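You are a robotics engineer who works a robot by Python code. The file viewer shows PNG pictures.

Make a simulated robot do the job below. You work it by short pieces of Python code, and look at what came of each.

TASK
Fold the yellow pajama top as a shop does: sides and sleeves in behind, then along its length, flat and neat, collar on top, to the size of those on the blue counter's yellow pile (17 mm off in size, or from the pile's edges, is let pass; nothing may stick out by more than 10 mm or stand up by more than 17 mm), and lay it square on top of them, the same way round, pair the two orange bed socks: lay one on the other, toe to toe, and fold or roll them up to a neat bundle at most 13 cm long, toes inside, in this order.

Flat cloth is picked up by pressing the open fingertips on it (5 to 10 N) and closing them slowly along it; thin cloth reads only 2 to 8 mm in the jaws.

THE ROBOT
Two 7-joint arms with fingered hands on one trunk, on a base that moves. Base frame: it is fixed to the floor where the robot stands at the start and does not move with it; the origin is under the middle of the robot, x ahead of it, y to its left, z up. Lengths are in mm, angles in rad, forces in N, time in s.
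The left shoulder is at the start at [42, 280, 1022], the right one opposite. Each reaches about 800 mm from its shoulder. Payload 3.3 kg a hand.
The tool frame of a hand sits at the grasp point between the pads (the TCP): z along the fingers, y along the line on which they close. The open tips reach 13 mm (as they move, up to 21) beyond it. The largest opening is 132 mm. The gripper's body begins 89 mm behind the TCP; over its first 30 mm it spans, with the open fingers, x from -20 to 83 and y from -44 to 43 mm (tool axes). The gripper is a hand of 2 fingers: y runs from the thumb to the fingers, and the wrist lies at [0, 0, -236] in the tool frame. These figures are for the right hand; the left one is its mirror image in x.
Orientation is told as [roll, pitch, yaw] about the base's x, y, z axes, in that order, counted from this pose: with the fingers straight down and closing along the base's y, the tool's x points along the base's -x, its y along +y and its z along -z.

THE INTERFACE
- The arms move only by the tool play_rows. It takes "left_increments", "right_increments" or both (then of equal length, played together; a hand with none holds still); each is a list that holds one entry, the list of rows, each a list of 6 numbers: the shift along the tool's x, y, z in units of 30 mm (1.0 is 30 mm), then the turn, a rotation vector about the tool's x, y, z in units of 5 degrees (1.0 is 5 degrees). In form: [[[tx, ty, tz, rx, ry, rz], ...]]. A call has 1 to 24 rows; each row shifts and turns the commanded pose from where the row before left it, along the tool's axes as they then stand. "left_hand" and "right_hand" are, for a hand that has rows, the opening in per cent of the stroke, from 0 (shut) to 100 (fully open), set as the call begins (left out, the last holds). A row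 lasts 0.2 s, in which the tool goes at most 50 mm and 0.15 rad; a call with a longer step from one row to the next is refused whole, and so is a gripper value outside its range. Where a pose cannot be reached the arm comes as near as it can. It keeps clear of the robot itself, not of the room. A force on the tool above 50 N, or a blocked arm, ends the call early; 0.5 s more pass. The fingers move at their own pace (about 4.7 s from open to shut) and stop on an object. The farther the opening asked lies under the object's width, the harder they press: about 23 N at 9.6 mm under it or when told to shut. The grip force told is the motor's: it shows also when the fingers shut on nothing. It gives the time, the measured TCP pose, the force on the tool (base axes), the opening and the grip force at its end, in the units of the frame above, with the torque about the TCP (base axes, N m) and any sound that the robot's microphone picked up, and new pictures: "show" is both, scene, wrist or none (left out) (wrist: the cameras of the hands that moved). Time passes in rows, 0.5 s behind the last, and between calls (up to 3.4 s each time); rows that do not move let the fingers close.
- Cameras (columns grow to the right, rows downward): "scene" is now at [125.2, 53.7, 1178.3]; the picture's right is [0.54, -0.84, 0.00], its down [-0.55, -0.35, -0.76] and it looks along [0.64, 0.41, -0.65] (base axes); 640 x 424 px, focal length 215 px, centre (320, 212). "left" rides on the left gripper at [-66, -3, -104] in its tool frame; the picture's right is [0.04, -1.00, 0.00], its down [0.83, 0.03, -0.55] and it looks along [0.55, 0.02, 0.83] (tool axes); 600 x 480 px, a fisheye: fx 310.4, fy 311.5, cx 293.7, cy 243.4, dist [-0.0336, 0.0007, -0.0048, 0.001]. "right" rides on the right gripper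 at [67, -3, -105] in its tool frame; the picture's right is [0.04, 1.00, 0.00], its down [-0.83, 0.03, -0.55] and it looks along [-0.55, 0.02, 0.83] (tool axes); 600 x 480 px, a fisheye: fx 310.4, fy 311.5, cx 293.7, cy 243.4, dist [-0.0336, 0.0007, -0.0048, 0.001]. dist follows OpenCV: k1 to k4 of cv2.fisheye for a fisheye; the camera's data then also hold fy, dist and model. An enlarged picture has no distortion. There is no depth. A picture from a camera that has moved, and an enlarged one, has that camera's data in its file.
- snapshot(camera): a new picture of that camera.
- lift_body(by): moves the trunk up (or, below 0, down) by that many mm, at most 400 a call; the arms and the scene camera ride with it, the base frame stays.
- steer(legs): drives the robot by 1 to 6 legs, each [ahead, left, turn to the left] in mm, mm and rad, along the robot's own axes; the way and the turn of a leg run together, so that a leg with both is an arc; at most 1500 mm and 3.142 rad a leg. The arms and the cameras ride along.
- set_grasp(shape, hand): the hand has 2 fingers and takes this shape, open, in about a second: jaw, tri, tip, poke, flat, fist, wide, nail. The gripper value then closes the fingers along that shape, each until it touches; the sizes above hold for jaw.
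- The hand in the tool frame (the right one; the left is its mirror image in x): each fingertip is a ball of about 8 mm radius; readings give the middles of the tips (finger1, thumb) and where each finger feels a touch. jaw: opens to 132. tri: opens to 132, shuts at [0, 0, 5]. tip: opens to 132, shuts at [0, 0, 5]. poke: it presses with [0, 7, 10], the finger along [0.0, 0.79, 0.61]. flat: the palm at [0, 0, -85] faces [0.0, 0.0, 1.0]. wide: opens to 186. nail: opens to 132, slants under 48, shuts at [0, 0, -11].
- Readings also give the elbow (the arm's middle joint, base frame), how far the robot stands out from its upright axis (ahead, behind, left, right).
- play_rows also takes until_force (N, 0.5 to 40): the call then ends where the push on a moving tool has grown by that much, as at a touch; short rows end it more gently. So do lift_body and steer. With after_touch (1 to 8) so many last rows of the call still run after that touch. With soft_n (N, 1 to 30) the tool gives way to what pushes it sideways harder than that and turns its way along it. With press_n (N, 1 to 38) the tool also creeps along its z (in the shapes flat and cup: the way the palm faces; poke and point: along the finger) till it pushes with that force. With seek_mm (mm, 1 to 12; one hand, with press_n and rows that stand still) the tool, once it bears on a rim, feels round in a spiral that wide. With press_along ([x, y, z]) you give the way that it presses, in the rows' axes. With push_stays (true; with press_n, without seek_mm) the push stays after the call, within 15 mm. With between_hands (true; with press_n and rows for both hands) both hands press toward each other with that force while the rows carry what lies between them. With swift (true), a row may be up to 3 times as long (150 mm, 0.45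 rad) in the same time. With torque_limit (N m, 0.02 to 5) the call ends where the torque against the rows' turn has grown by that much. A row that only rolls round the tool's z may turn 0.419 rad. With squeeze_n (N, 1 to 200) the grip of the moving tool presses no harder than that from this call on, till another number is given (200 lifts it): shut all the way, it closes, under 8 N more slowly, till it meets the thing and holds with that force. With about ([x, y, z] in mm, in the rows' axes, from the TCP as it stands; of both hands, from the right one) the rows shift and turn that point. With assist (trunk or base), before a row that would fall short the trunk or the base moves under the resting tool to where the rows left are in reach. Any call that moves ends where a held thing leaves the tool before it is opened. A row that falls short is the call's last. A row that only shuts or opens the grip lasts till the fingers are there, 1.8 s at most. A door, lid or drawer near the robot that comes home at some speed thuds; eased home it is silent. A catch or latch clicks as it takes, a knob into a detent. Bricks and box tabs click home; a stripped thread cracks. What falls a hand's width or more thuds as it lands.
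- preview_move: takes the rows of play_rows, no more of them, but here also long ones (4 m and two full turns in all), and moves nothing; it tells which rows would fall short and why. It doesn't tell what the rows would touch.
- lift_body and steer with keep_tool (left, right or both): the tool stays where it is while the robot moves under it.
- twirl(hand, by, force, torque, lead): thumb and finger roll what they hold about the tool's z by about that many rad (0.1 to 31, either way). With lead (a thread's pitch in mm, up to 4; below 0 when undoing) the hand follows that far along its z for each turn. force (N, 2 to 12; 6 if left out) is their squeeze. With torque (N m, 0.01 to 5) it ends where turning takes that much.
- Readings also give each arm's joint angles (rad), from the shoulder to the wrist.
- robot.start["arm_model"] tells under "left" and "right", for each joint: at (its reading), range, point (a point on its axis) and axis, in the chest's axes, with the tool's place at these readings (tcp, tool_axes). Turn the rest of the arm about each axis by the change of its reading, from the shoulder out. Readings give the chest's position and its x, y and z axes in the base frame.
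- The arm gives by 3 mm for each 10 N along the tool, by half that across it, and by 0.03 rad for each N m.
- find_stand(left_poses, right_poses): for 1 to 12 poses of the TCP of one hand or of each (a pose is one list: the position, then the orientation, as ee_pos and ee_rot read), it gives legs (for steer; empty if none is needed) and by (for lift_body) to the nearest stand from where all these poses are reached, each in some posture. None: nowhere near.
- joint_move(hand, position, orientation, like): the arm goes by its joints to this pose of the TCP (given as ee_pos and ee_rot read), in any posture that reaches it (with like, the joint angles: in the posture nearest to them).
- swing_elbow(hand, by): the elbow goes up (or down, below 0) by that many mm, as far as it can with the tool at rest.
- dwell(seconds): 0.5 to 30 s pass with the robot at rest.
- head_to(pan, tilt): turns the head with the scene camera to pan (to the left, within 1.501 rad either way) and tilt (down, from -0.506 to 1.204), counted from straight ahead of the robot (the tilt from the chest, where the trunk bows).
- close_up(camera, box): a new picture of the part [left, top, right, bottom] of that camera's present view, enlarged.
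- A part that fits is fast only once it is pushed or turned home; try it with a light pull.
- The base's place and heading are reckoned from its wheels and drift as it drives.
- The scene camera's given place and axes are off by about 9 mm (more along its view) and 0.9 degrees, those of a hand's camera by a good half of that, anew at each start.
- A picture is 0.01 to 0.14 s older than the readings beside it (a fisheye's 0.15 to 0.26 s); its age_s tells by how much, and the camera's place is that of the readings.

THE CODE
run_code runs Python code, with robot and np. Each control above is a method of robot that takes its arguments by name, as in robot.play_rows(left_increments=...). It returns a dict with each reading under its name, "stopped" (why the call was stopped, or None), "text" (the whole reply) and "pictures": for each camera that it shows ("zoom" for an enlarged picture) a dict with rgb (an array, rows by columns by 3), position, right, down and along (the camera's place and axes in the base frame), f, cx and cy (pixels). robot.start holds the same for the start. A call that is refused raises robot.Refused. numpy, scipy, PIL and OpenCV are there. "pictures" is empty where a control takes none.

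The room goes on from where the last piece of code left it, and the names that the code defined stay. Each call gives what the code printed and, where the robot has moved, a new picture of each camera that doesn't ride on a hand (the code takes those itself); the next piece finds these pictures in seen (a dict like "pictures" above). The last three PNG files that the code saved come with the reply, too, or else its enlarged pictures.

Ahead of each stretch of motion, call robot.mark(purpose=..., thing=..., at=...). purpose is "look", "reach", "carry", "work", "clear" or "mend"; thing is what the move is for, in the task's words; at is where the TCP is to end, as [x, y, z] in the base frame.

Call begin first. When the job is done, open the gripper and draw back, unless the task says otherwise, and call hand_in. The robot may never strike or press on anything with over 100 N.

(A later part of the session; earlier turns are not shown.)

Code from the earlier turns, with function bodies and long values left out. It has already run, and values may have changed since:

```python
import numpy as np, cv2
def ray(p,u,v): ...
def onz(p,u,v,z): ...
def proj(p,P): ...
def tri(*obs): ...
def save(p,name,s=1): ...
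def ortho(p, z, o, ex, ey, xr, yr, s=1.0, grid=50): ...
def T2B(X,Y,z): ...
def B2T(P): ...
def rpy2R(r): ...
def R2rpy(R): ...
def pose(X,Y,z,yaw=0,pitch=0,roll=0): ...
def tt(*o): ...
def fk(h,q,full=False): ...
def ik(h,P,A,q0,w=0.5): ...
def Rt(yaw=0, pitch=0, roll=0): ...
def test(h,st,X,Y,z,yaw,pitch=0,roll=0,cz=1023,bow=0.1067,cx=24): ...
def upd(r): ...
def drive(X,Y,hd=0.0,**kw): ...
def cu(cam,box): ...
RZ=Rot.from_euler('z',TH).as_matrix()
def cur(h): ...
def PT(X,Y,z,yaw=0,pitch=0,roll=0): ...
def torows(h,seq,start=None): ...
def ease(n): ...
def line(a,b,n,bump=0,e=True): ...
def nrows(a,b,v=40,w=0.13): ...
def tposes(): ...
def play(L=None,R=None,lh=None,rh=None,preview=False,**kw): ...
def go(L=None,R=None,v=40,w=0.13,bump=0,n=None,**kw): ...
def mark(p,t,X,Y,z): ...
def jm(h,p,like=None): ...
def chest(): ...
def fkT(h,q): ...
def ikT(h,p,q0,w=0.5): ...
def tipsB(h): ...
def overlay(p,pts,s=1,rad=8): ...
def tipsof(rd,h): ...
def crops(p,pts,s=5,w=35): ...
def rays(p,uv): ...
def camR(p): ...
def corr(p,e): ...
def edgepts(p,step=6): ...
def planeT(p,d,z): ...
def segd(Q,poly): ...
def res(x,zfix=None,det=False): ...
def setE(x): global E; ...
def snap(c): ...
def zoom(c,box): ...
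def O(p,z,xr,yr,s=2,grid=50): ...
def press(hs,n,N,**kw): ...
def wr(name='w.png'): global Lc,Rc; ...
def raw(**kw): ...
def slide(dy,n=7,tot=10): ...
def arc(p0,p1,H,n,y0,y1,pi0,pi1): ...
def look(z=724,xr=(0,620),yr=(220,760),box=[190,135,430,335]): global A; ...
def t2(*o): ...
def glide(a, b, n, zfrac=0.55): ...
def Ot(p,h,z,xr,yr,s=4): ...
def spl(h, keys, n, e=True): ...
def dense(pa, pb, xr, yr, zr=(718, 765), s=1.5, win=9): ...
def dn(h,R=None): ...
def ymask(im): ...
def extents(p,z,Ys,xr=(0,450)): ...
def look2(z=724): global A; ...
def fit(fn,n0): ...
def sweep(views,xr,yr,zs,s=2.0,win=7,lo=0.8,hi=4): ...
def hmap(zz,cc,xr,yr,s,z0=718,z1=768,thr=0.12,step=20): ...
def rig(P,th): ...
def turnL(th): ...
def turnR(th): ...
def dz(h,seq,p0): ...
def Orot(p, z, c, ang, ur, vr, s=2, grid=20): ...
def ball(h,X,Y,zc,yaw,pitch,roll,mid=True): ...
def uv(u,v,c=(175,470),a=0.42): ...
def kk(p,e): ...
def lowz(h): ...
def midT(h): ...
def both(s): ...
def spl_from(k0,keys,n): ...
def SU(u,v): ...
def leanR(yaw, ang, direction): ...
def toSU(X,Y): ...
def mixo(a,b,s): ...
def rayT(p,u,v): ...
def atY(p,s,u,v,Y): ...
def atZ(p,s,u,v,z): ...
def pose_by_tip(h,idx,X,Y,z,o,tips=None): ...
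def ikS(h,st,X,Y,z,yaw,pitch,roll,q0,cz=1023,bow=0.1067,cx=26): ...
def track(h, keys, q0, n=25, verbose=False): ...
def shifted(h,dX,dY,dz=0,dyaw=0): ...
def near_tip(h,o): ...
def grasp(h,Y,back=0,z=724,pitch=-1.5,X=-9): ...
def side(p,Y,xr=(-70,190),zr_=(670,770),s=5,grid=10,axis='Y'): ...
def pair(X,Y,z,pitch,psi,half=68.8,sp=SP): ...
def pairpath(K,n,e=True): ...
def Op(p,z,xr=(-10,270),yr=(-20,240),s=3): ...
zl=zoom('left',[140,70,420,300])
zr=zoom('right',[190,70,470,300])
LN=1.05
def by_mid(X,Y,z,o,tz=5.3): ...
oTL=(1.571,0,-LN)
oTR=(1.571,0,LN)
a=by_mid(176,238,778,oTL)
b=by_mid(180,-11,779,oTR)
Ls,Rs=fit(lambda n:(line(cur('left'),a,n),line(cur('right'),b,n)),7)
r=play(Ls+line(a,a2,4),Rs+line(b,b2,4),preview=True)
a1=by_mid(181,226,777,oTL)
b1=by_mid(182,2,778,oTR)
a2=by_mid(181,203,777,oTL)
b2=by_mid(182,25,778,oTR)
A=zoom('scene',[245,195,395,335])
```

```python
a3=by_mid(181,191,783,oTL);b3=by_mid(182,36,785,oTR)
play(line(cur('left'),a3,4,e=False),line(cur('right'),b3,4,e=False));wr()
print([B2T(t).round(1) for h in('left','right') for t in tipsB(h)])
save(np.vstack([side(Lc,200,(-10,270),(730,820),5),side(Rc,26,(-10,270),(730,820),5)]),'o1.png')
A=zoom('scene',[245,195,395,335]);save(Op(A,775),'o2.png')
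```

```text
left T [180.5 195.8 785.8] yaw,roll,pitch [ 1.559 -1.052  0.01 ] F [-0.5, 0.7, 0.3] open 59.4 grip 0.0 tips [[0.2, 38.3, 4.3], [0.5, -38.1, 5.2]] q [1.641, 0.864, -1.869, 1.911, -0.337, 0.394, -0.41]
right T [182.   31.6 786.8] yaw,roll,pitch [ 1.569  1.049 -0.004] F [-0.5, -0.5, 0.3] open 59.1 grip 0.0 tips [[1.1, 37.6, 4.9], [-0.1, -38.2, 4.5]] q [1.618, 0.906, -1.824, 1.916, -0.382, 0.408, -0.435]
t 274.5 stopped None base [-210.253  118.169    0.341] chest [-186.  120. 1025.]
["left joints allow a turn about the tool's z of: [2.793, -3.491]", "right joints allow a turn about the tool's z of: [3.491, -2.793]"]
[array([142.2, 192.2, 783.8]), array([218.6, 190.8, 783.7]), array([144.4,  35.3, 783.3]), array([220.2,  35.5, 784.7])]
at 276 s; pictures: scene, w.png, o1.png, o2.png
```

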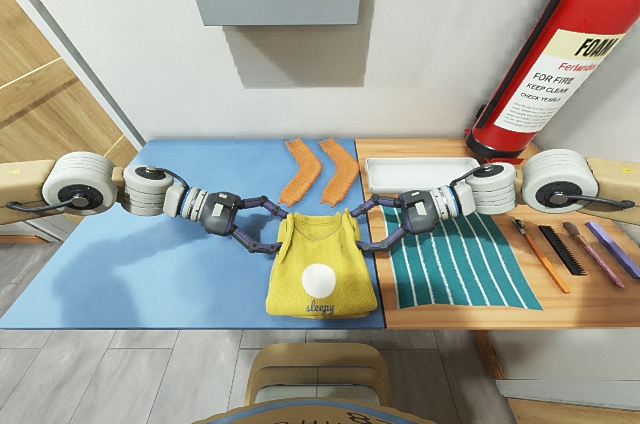

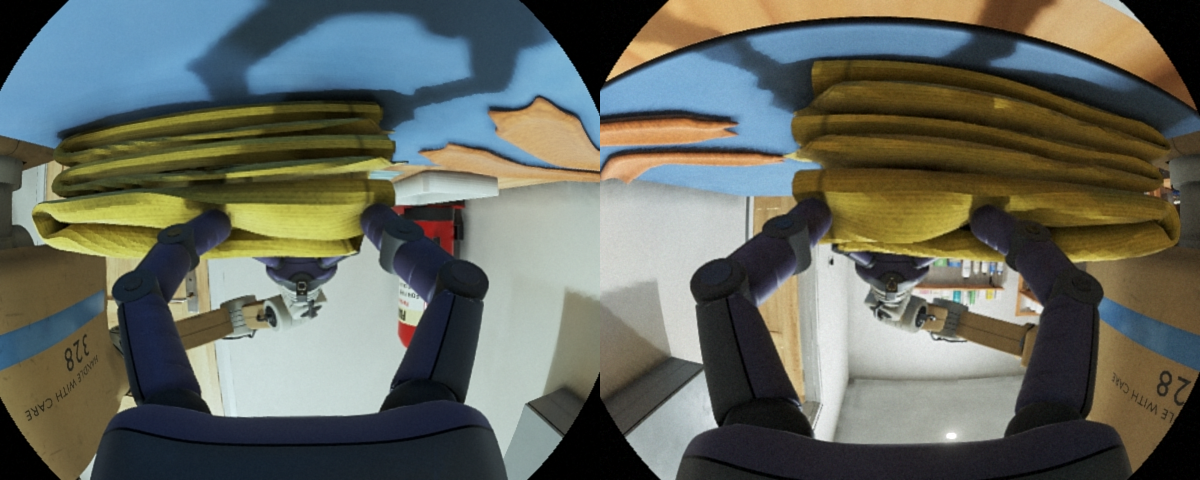

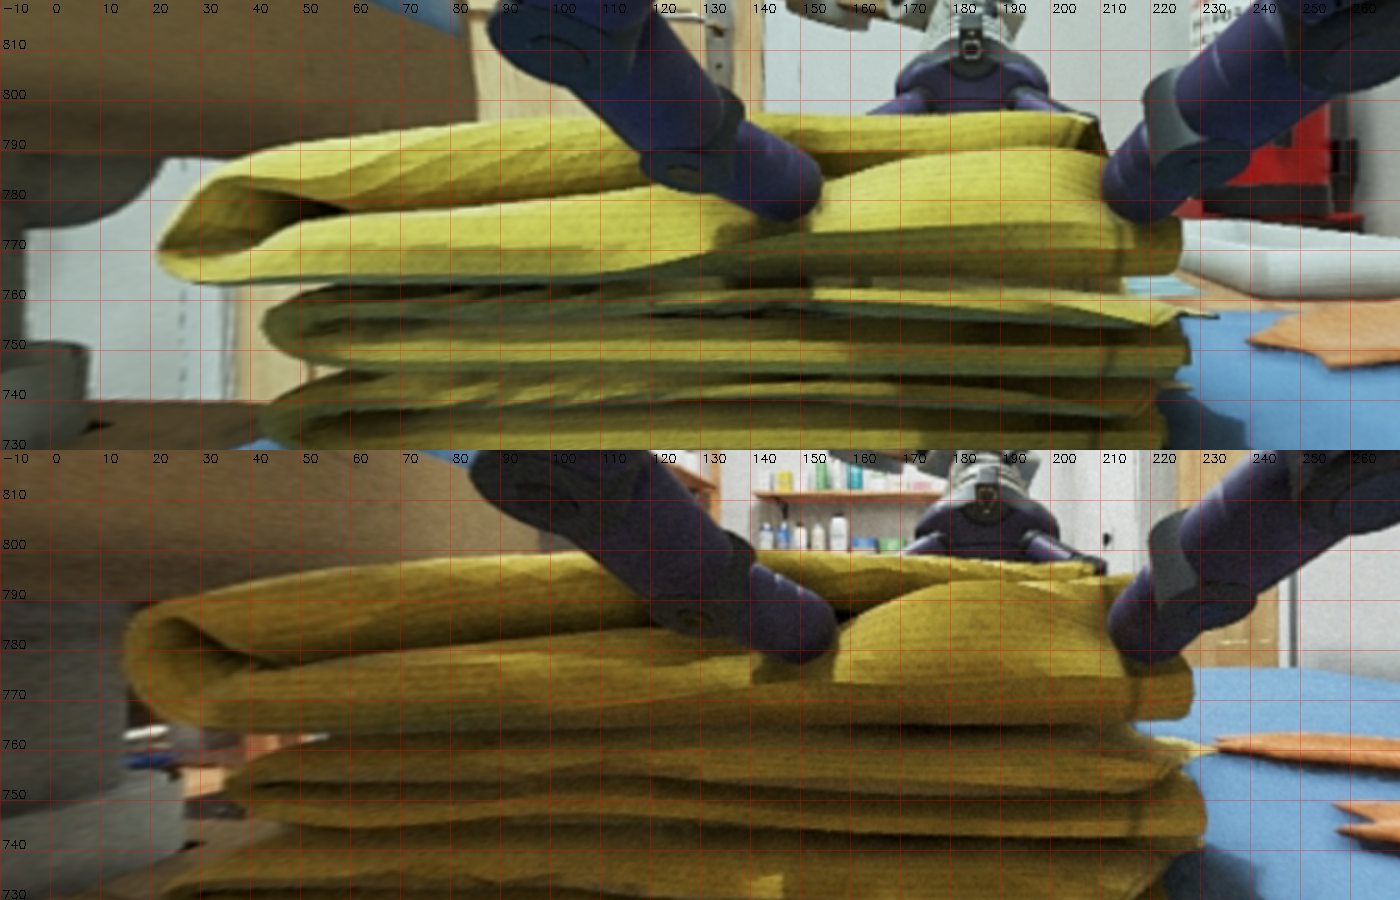

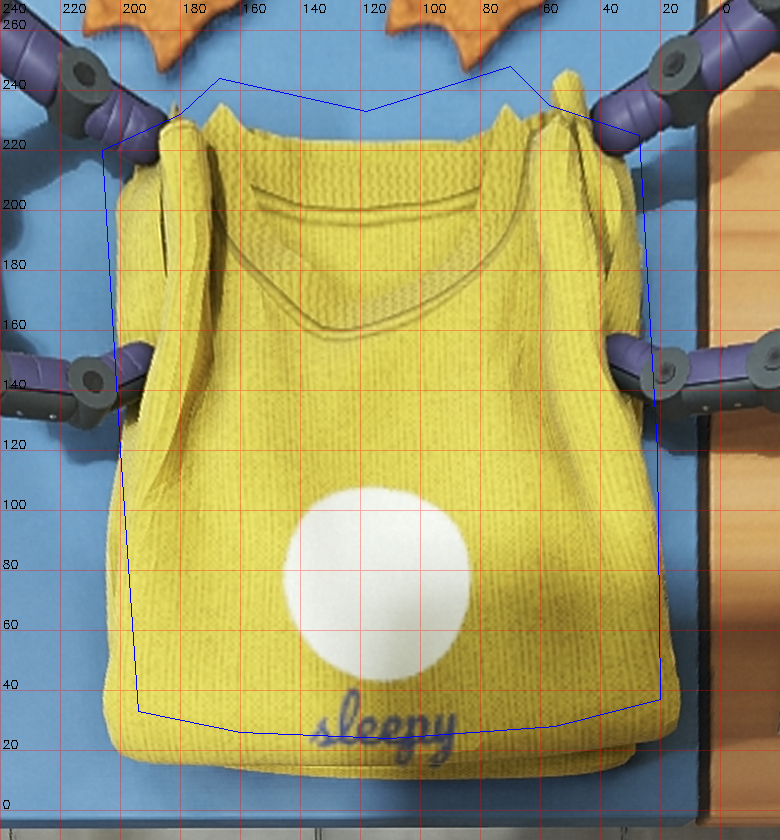

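```python
a4=by_mid(181,190,774,oTL);b4=by_mid(182,38,774.5,oTR)
play(line(cur('left'),a4,4),line(cur('right'),b4,4));wr()
print([B2T(t).round(1) for h in('left','right') for t in tipsB(h)])
save(np.vstack([side(Lc,200,(-10,270),(730,820),5),side(Rc,26,(-10,270),(730,820),5)]),'o1.png')
A=zoom('scene',[245,195,395,335]);save(Op(A,775),'o2.png')
```

```text
left T [181.4 194.7 777.2] yaw,roll,pitch [ 1.559 -1.052  0.01 ] F [-0.5, 0.5, 2.2] open 59.4 grip 0.0 tips [[0.2, 38.3, 4.3], [0.5, -38.1, 5.2]] q [1.618, 0.853, -1.874, 1.892, -0.326, 0.393, -0.428]
right T [181.8  33.7 778.7] yaw,roll,pitch [ 1.569  1.051 -0.005] F [0.0, -1.1, 4.6] open 59.1 grip 0.2 tips [[0.5, 36.1, 4.5], [-0.1, -38.2, 4.5]] q [1.595, 0.895, -1.827, 1.902, -0.368, 0.403, -0.452]
t 280.4 stopped None base [-210.253  118.169    0.341] chest [-187.  120. 1025.]
["left joints allow a turn about the tool's z of: [2.793, -3.491]", "right joints allow a turn about the tool's z of: [3.491, -2.618]"]
[array([143.1, 191.1, 775.2]), array([219.4, 189.7, 775.1]), array([145.7,  37.4, 775.9]), array([220. ,  37.6, 776.7])]
at 281 s; pictures: scene, w.png, o1.png, o2.png
```

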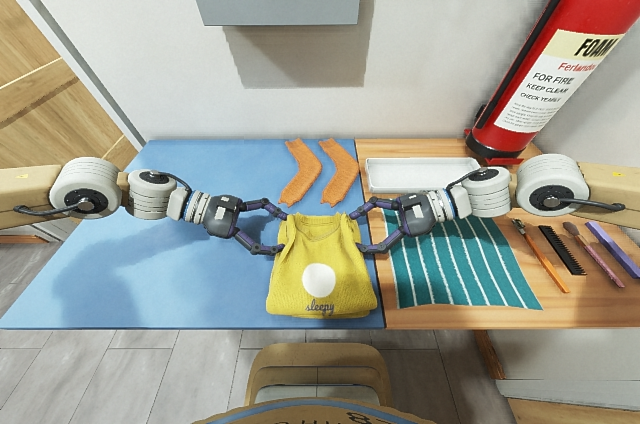

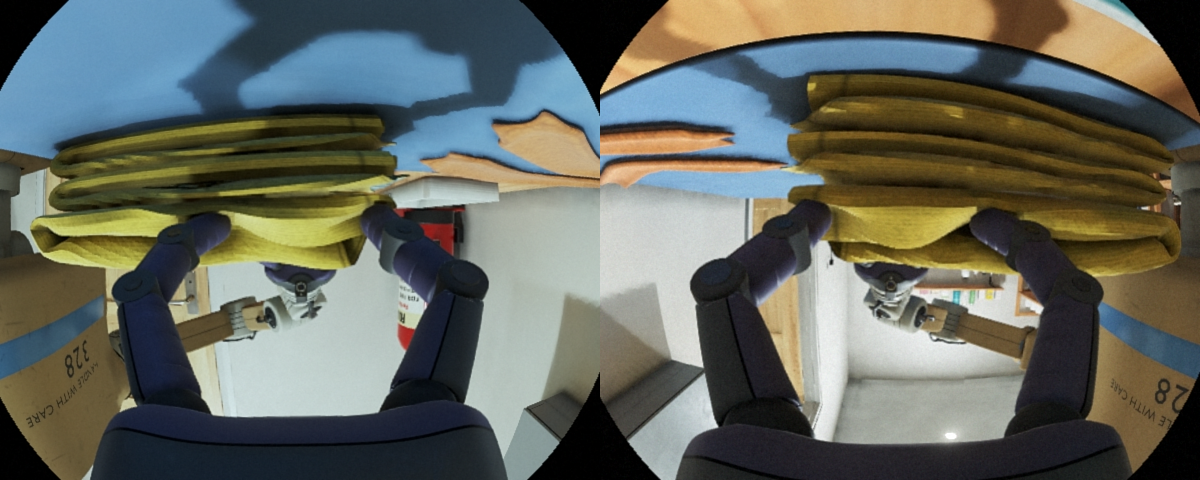

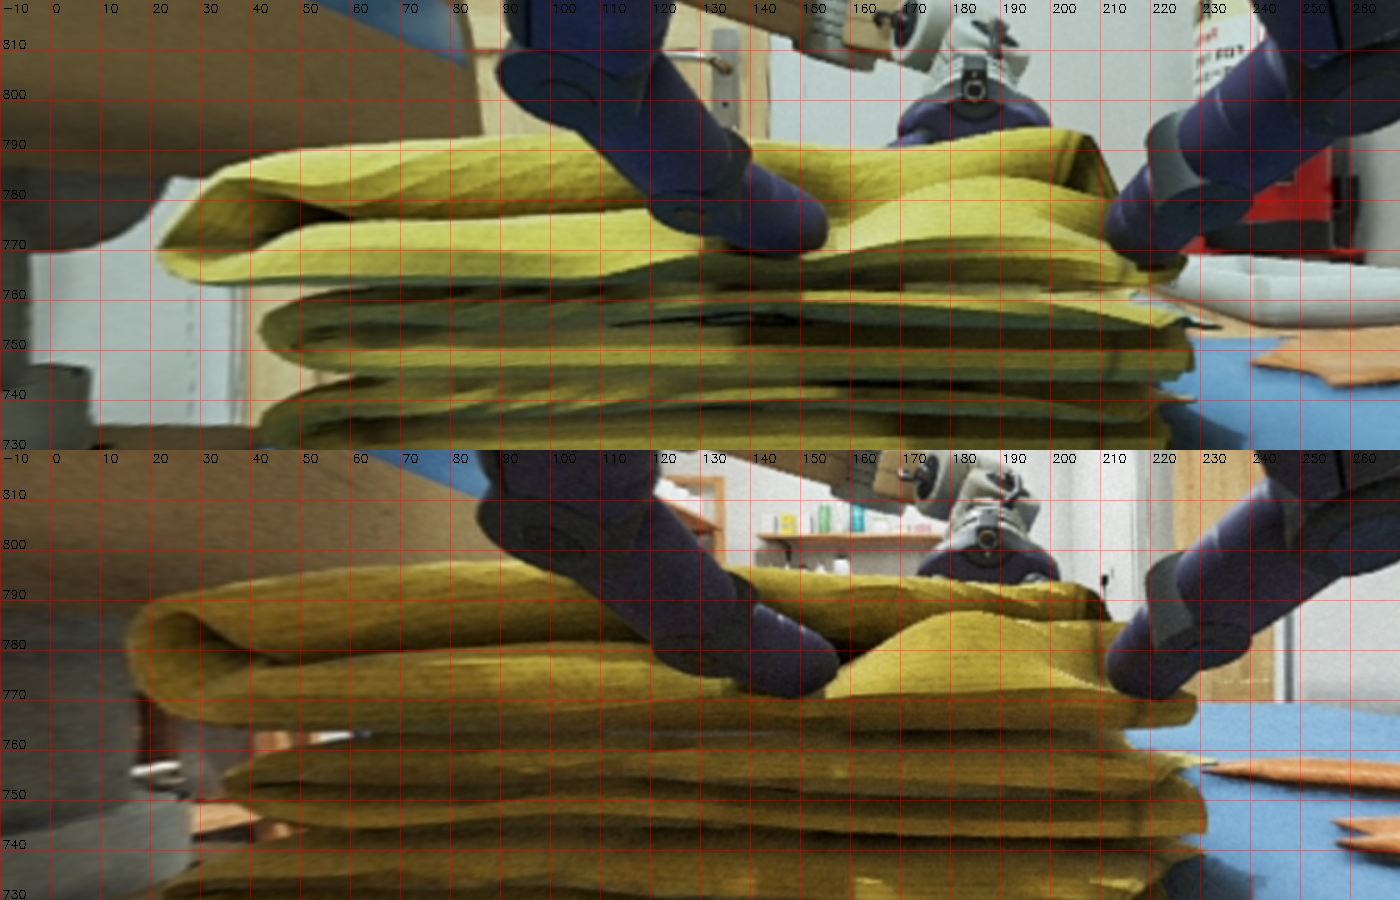

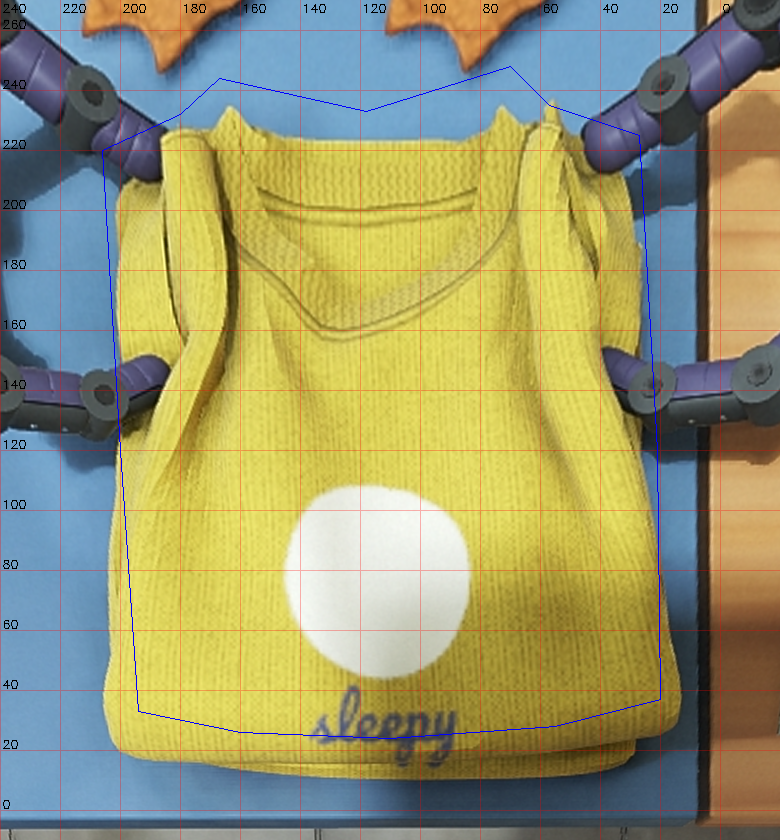

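```python
def via(h,keys,n):return spl(h,keys,n)
kL=[(181,198,789,*oTL),(181,218,797,*oTL),(181,245,795,*oTL)]
kR=[(182,30,790,*oTR),(182,10,798,*oTR),(182,-17,795,*oTR)]
play(spl('left',kL,7),spl('right',kR,7));wr()
save(np.vstack([side(Lc,205,(-10,270),(730,820),5),side(Rc,20,(-10,270),(730,820),5)]),'o1.png')
A=zoom('scene',[245,195,395,335]);save(np.hstack([Op(A,769),Op(A,783)]),'o2.png')
```

```text
left T [180.6 244.4 794. ] yaw,roll,pitch [ 1.576 -1.044 -0.01 ] F [-0.6, 0.2, 0.4] open 59.7 grip 0.1 tips [[0.2, 38.3, 4.3], [-0.4, -38.8, 4.1]] q [1.702, 0.993, -1.908, 1.92, -0.375, 0.497, -0.463]
right T [182.8 -17.5 793.7] yaw,roll,pitch [1.588 1.051 0.014] F [-0.4, -0.5, 0.0] open 59.1 grip 0.0 tips [[0.5, 36.1, 4.5], [-0.1, -38.2, 4.5]] q [1.648, 1.023, -1.827, 1.883, -0.443, 0.553, -0.511]
t 282.7 stopped None base [-210.253  118.169    0.341] chest [-186.  120. 1026.]
["left joints allow a turn about the tool's z of: [2.618, -3.491]", "right joints allow a turn about the tool's z of: [3.665, -2.618]"]
at 283 s; pictures: scene, w.png, o1.png, o2.png
```

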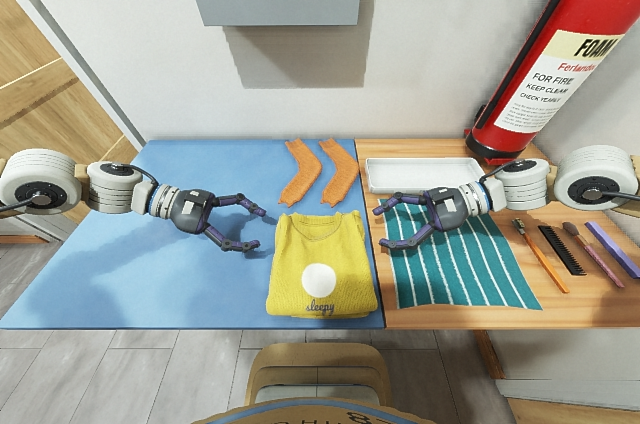

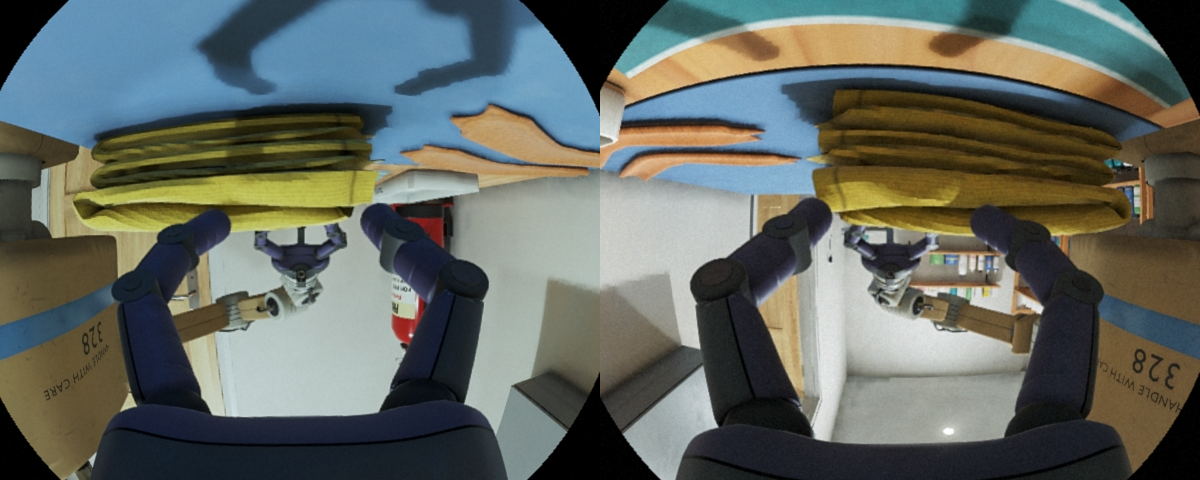

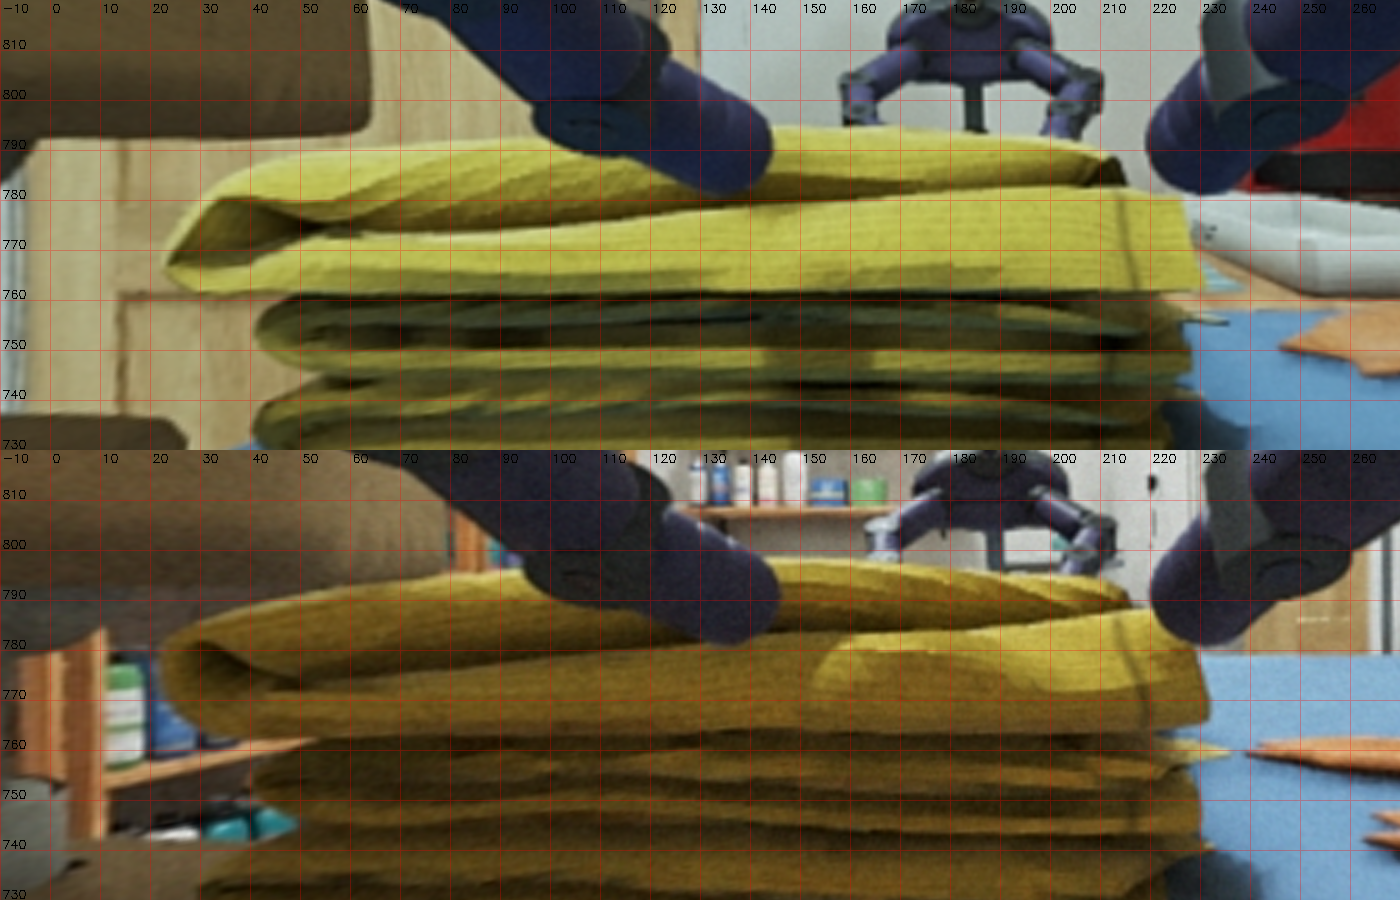

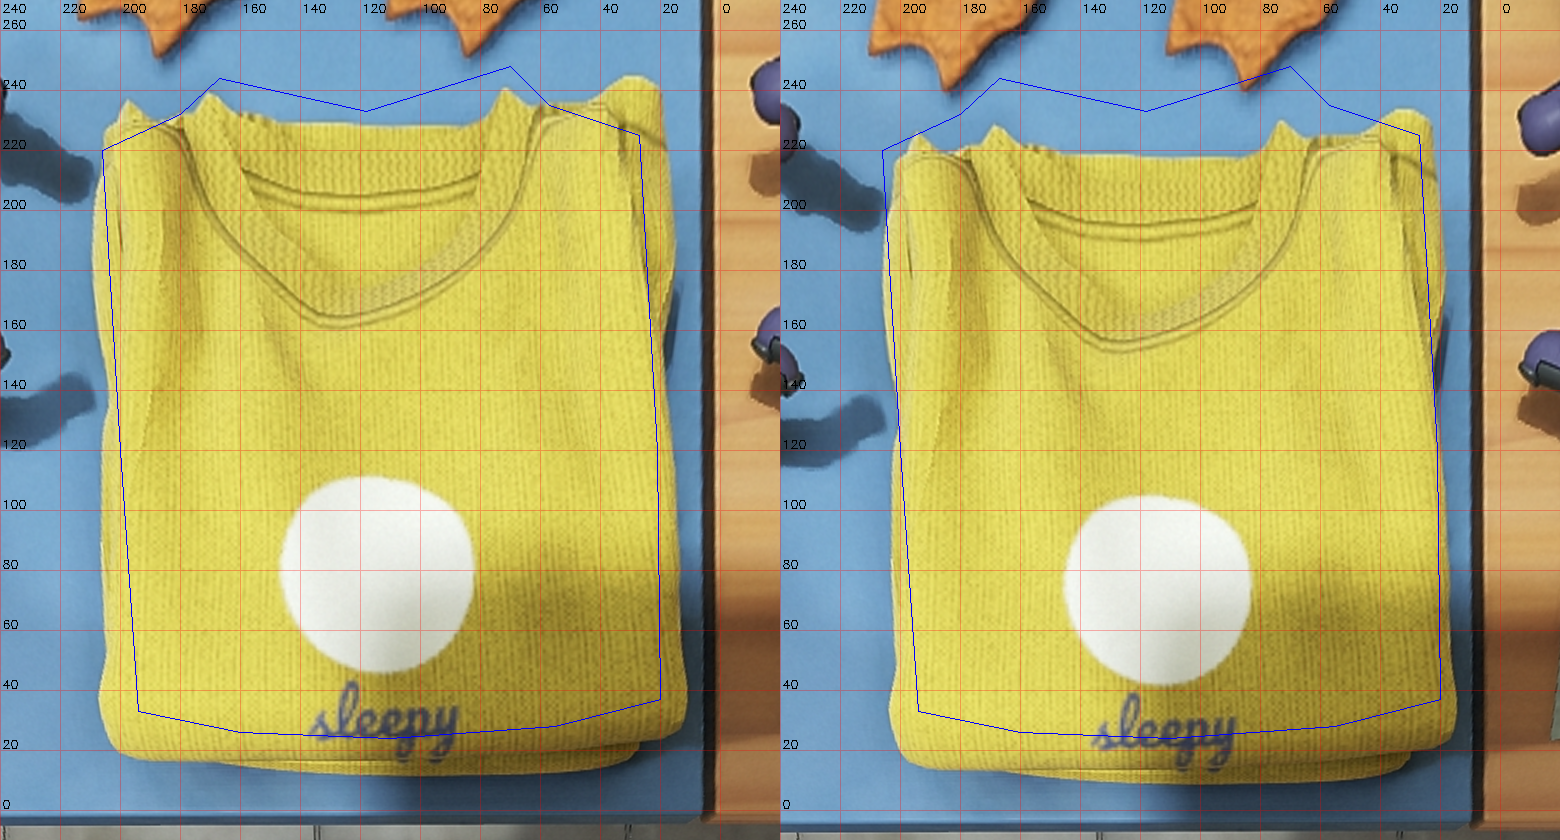

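```python
hL=(0.0,0.35,-0.45);hR=(np.pi,0.35,0.45)
a=PT(222,222,812,*hL);b=PT(222,4,812,*hR)
Ls,Rs=fit(lambda n:(line(cur('left'),a,n,10),line(cur('right'),b,n,10)),10);print(len(Ls))
r=play(Ls,Rs,preview=True)
if 'every row is in reach' in r['text']:
    mark('mend','folded yellow pajama top: flatten its side folds',200,200,785)
    play(Ls,Rs,lh=5,rh=5);wr()
    print(B2T(Lc['position']),B2T(Rc['position']))
```

```text
13
every row is in reach
left fingertips at the last pose, as now bent (base frame): [[534.0, 339.0, 793.0], [568.0, 278.0, 825.0]]
right fingertips at the last pose, as now bent (base frame): [[627.0, 73.0, 793.0], [615.0, 141.0, 823.0]]
left T [222.9 223.  812.2] yaw,roll,pitch [ 0.    -0.452  0.353] F [0.0, 0.2, 0.4] open 6.6 grip 0.0 tips [[0.3, 12.9, 4.9], [-0.2, -11.4, 4.9]] q [2.142, 0.246, -2.339, 1.342, -0.541, 1.04, -1.614]
right T [222.8   4.3 811.9] yaw,roll,pitch [3.139 0.442 0.353] F [0.1, -0.2, -0.4] open 5.1 grip 0.1 tips [[0.5, 10.7, 4.8], [-0.3, -12.6, 5.6]] q [2.133, 0.272, -2.309, 1.337, -0.639, 1.038, -1.693]
t 285.7 stopped None base [-210.253  118.169    0.341] chest [-185.  120. 1026.]
["left joints allow a turn about the tool's z of: [1.571, -5.236]", "right joints allow a turn about the tool's z of: [5.236, -1.571]"]
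[325.46637867 270.97001858 887.74364187] [317.62912033 -35.66632115 885.46665852]
at 286 s; pictures: scene, w.png
```

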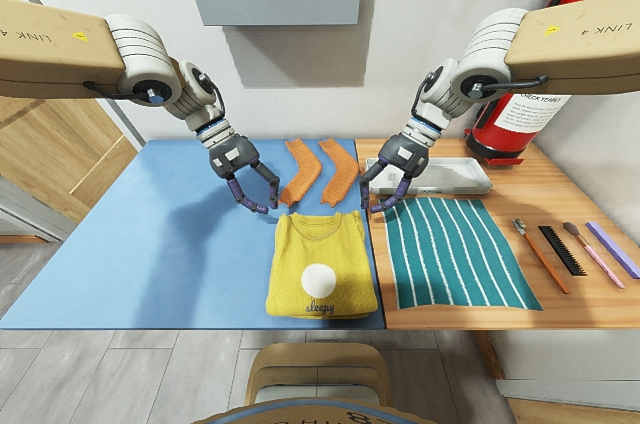

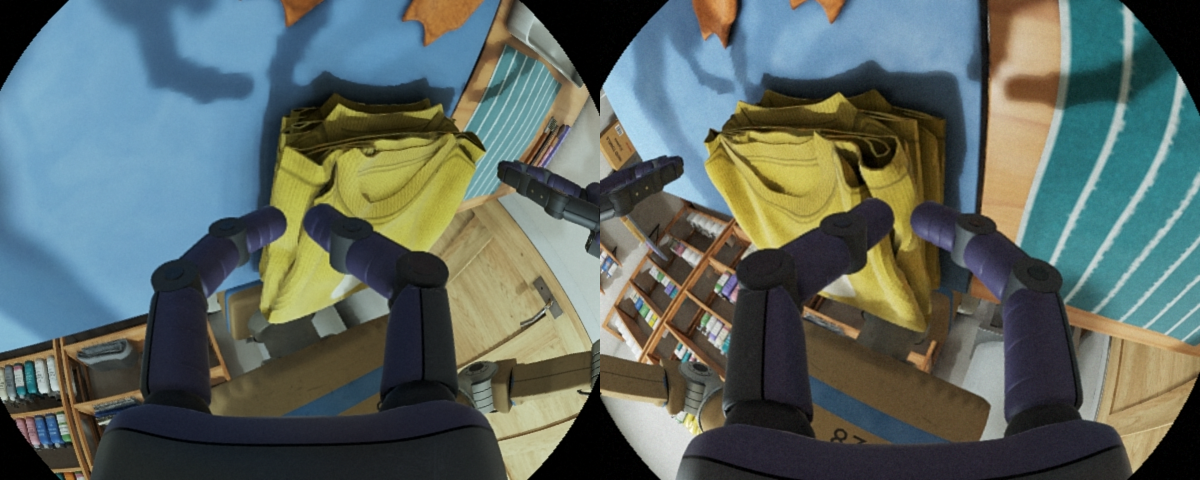

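```python
zl=zoom('left',[260,85,400,225]);zr=zoom('right',[200,85,340,225])
save(np.hstack([cv2.resize(np.ascontiguousarray(zl['rgb'][::-1,::-1]),(780,780)),cv2.resize(np.ascontiguousarray(zr['rgb'][::-1,::-1]),(780,780))]),'z.png')
zl2=zoom('left',[260,70,500,250]);zr2=zoom('right',[95,70,345,250])
save(np.vstack([side(zl2,229,(0,230),(740,810),6,axis='X'),side(zr2,229,(0,230),(740,810),6,axis='X')]),'o1.png')
save(np.hstack([Op(zl2,782,(150,260),(-5,225),3.3),Op(zr2,782,(150,260),(-5,225),3.3)]),'o2.png')
```

```text
at 286 s; pictures: z.png, o1.png, o2.png
```

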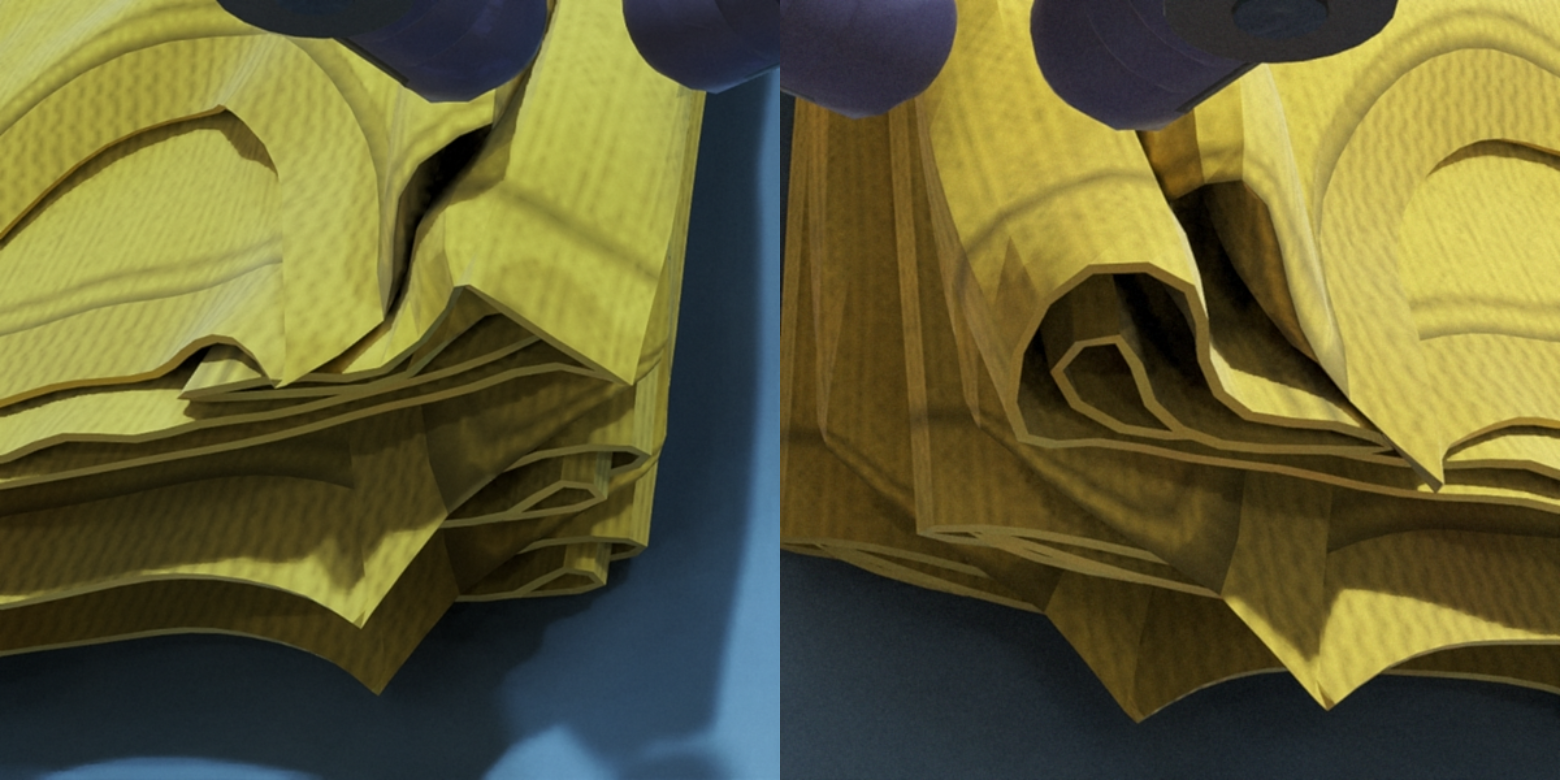

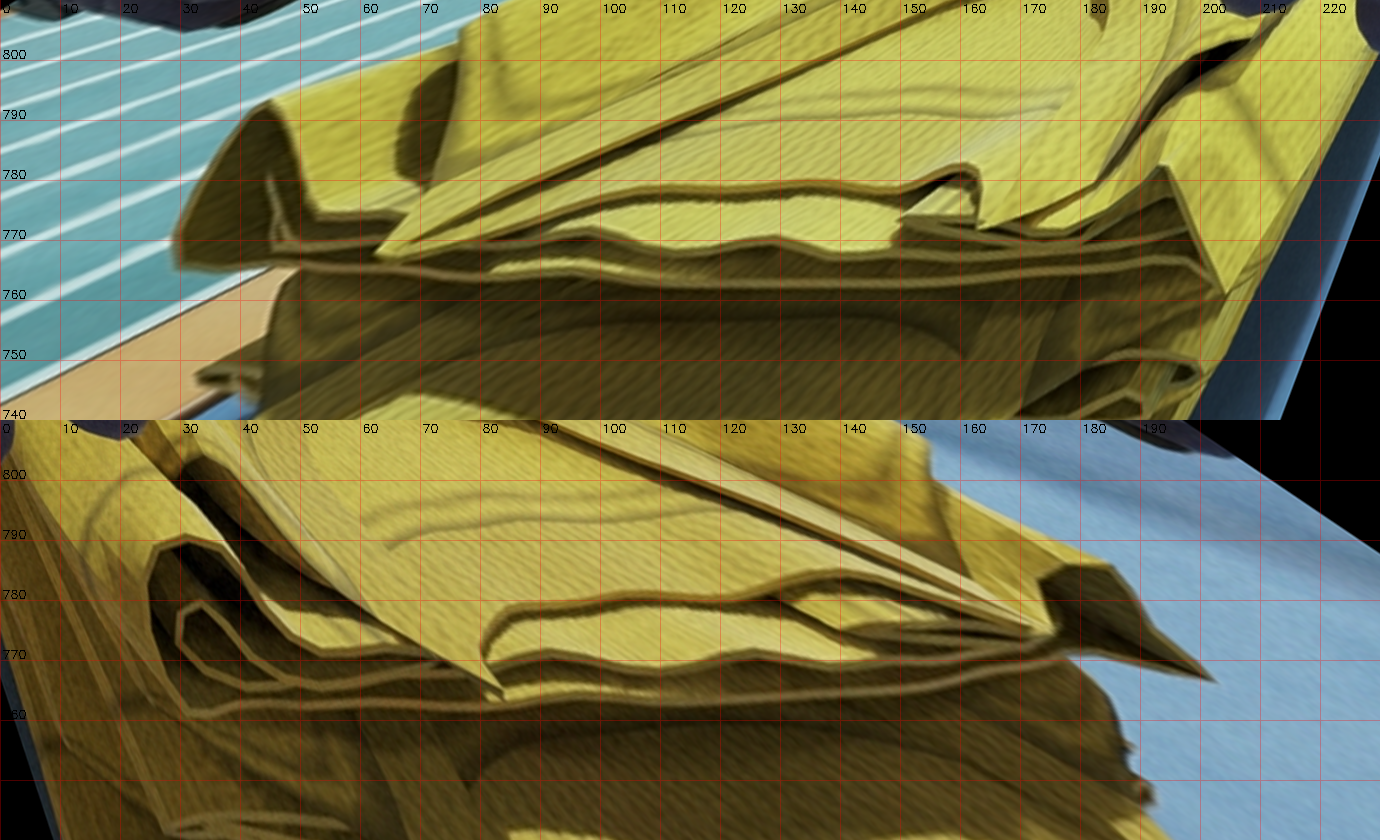

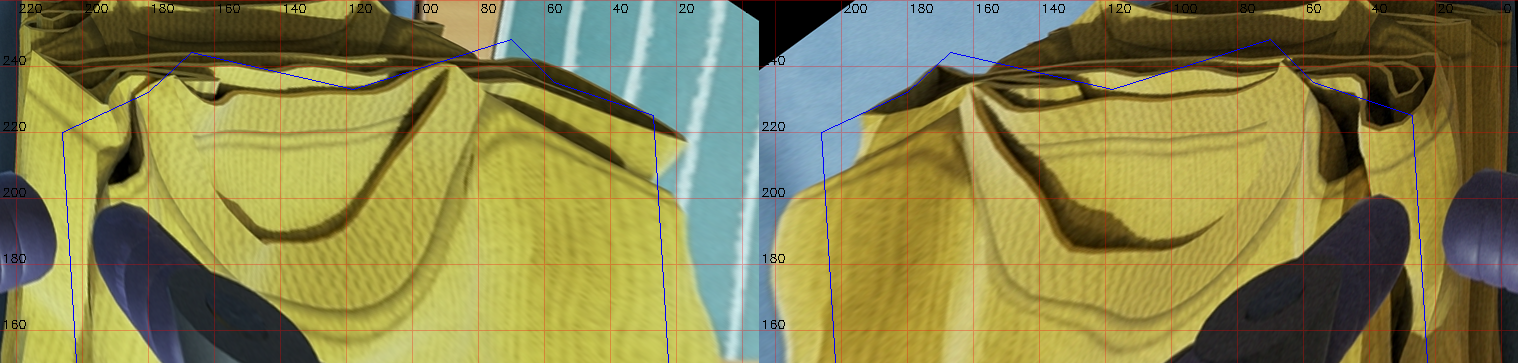

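```python
oNL=(0.0,0.15,-0.15);oNR=(np.pi,0.15,0.15)
tp38=[[0,27,5],[0,-27,5]]
def inner_idx(h,o):
    R=Rt(*o);ys=[(R@np.array(t))[1] for t in tp38];return int(np.argmin(ys) if h=='left' else np.argmax(ys))
iL,iR=inner_idx('left',oNL),inner_idx('right',oNR);print(iL,iR)
a=pose_by_tip('left',iL,227,181,779,oNL,tp38);b=pose_by_tip('right',iR,227,53,779,oNR,tp38)
for g in(a,b):print([B2T(g[0]+g[1]@np.array(t)).round(1) for t in tp38])
Ls,Rs=glide(cur('left'),a,8,0.55),glide(cur('right'),b,8,0.55)
r=play(Ls,Rs,preview=True)
if 'every row is in reach' in r['text']:
    play(Ls,Rs,lh=29,rh=29)
    print([B2T(t).round(1) for h in('left','right') for t in tipsB(h)])
    def endview():
        global zl,zr
        zl=zoom('left',[200,110,440,300]);zr=zoom('right',[160,110,400,300])
        save(np.hstack([cv2.resize(np.ascontiguousarray(zl['rgb'][::-1,::-1]),(780,780)),cv2.resize(np.ascontiguousarray(zr['rgb'][::-1,::-1]),(780,780))]),'z.png')
    endview()
    A=zoom('scene',[245,195,395,335]);save(Op(A,778),'o2.png')
```

```text
1 1
[array([225.8, 234.4, 771. ]), array([227., 181., 779.])]
[array([ 2.258e+02, -4.000e-01,  7.710e+02]), array([227.,  53., 779.])]
every row is in reach
left fingertips at the last pose, as now bent (base frame): [[556.0, 309.0, 774.0], [564.0, 287.0, 777.0]]
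right fingertips at the last pose, as now bent (base frame): [[623.0, 117.0, 774.0], [616.0, 139.0, 777.0]]
left T [227.3 207.7 780.4] yaw,roll,pitch [ 0.002 -0.154  0.152] F [0.5, 0.3, 0.2] open 37.5 grip 0.0 tips [[0.1, 27.1, 4.9], [-0.5, -27.6, 4.7]] q [2.183, 0.023, -2.307, 1.381, -0.768, 0.796, -1.648]
right T [227.1  26.  779.7] yaw,roll,pitch [3.134 0.151 0.151] F [-0.1, -0.5, -0.4] open 36.6 grip 0.1 tips [[-0.7, 27.1, 5.1], [-0.1, -27.6, 5.4]] q [2.178, 0.045, -2.292, 1.395, -0.798, 0.778, -1.662]
t 287.6 stopped None base [-210.253  118.169    0.341] chest [-185.  120. 1024.]
["left joints allow a turn about the tool's z of: [1.571, -5.061]", "right joints allow a turn about the tool's z of: [5.061, -1.571]"]
[array([225.8, 233.8, 771.5]), array([227.8, 179.7, 779.9]), array([224.8,  -0. , 770.8]), array([227. ,  54.1, 778.5])]
at 288 s; pictures: scene, z.png, o2.png
```

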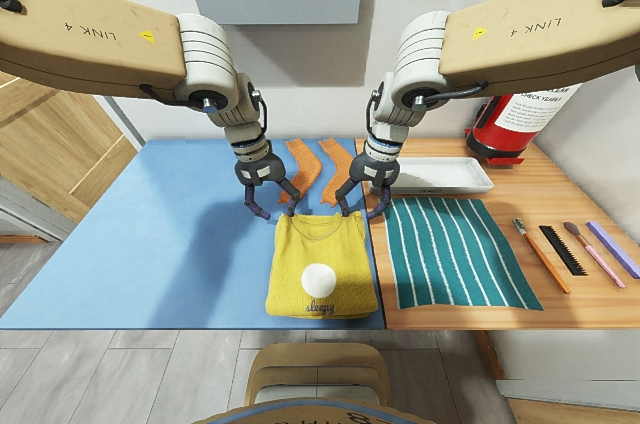

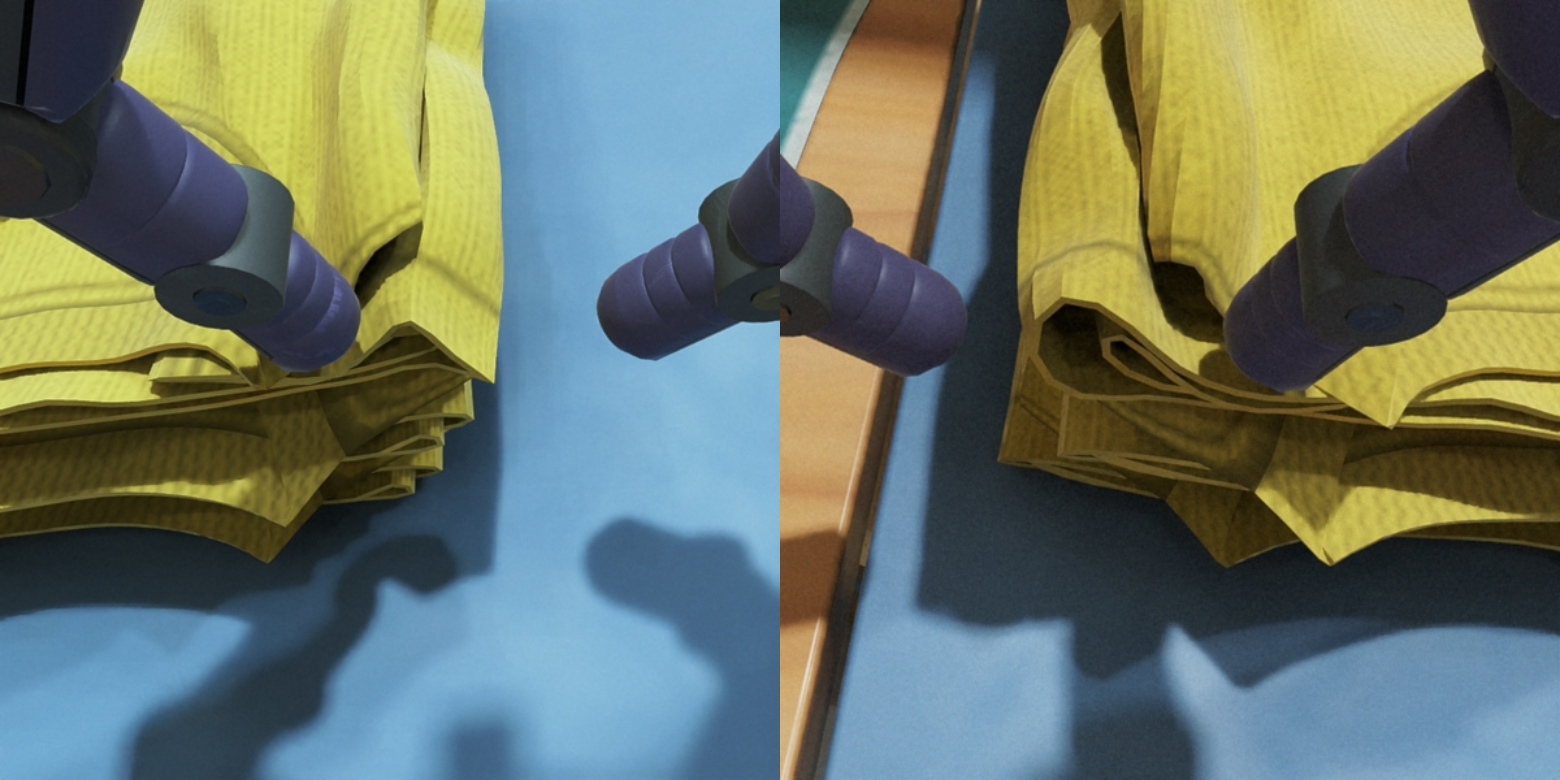

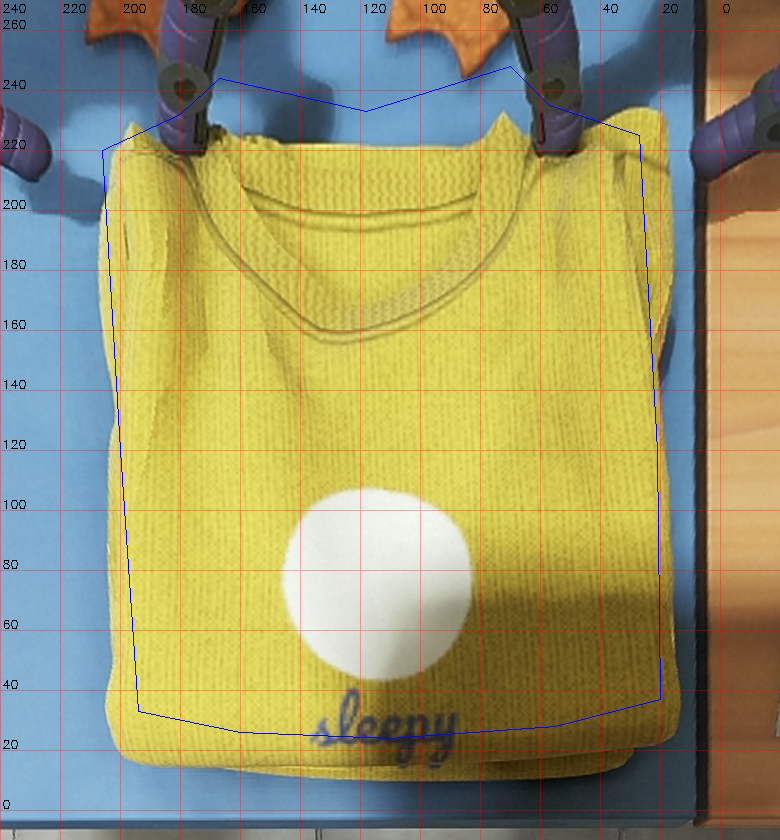

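```python
a=shifted('left',0,-18,-2);b=shifted('right',0,18,-1)
a0=shifted('left',0,-1,-2);b0=shifted('right',0,1,-1)
play([a0]+line(a0,a,6,e=False),[b0]+line(b0,b,6,e=False))
print([B2T(t).round(1) for h in('left','right') for t in tipsB(h)])
endview()
A=zoom('scene',[245,195,395,335]);save(Op(A,774),'o2.png')
```

```text
left T [227.1 189.7 778.8] yaw,roll,pitch [ 0.002 -0.154  0.152] F [0.4, 0.4, 0.4] open 36.6 grip 0.1 tips [[0.1, 27.1, 4.9], [-0.5, -26.1, 5.2]] q [2.168, -0.024, -2.295, 1.337, -0.77, 0.805, -1.627]
right T [226.9  43.9 779. ] yaw,roll,pitch [3.134 0.153 0.151] F [0.0, -0.9, -0.1] open 36.6 grip 0.1 tips [[-0.7, 27.1, 5.1], [-0.1, -27.6, 5.4]] q [2.164, -0.002, -2.278, 1.353, -0.799, 0.789, -1.642]
t 289.4 stopped None base [-210.253  118.169    0.341] chest [-185.  120. 1024.]
["left joints allow a turn about the tool's z of: [1.571, -5.061]", "right joints allow a turn about the tool's z of: [5.061, -1.571]"]
[array([225.6, 215.7, 769.9]), array([227.5, 163.1, 777.6]), array([224.6,  17.9, 770.1]), array([226.8,  72. , 777.9])]
at 289 s; pictures: scene, z.png, o2.png
```

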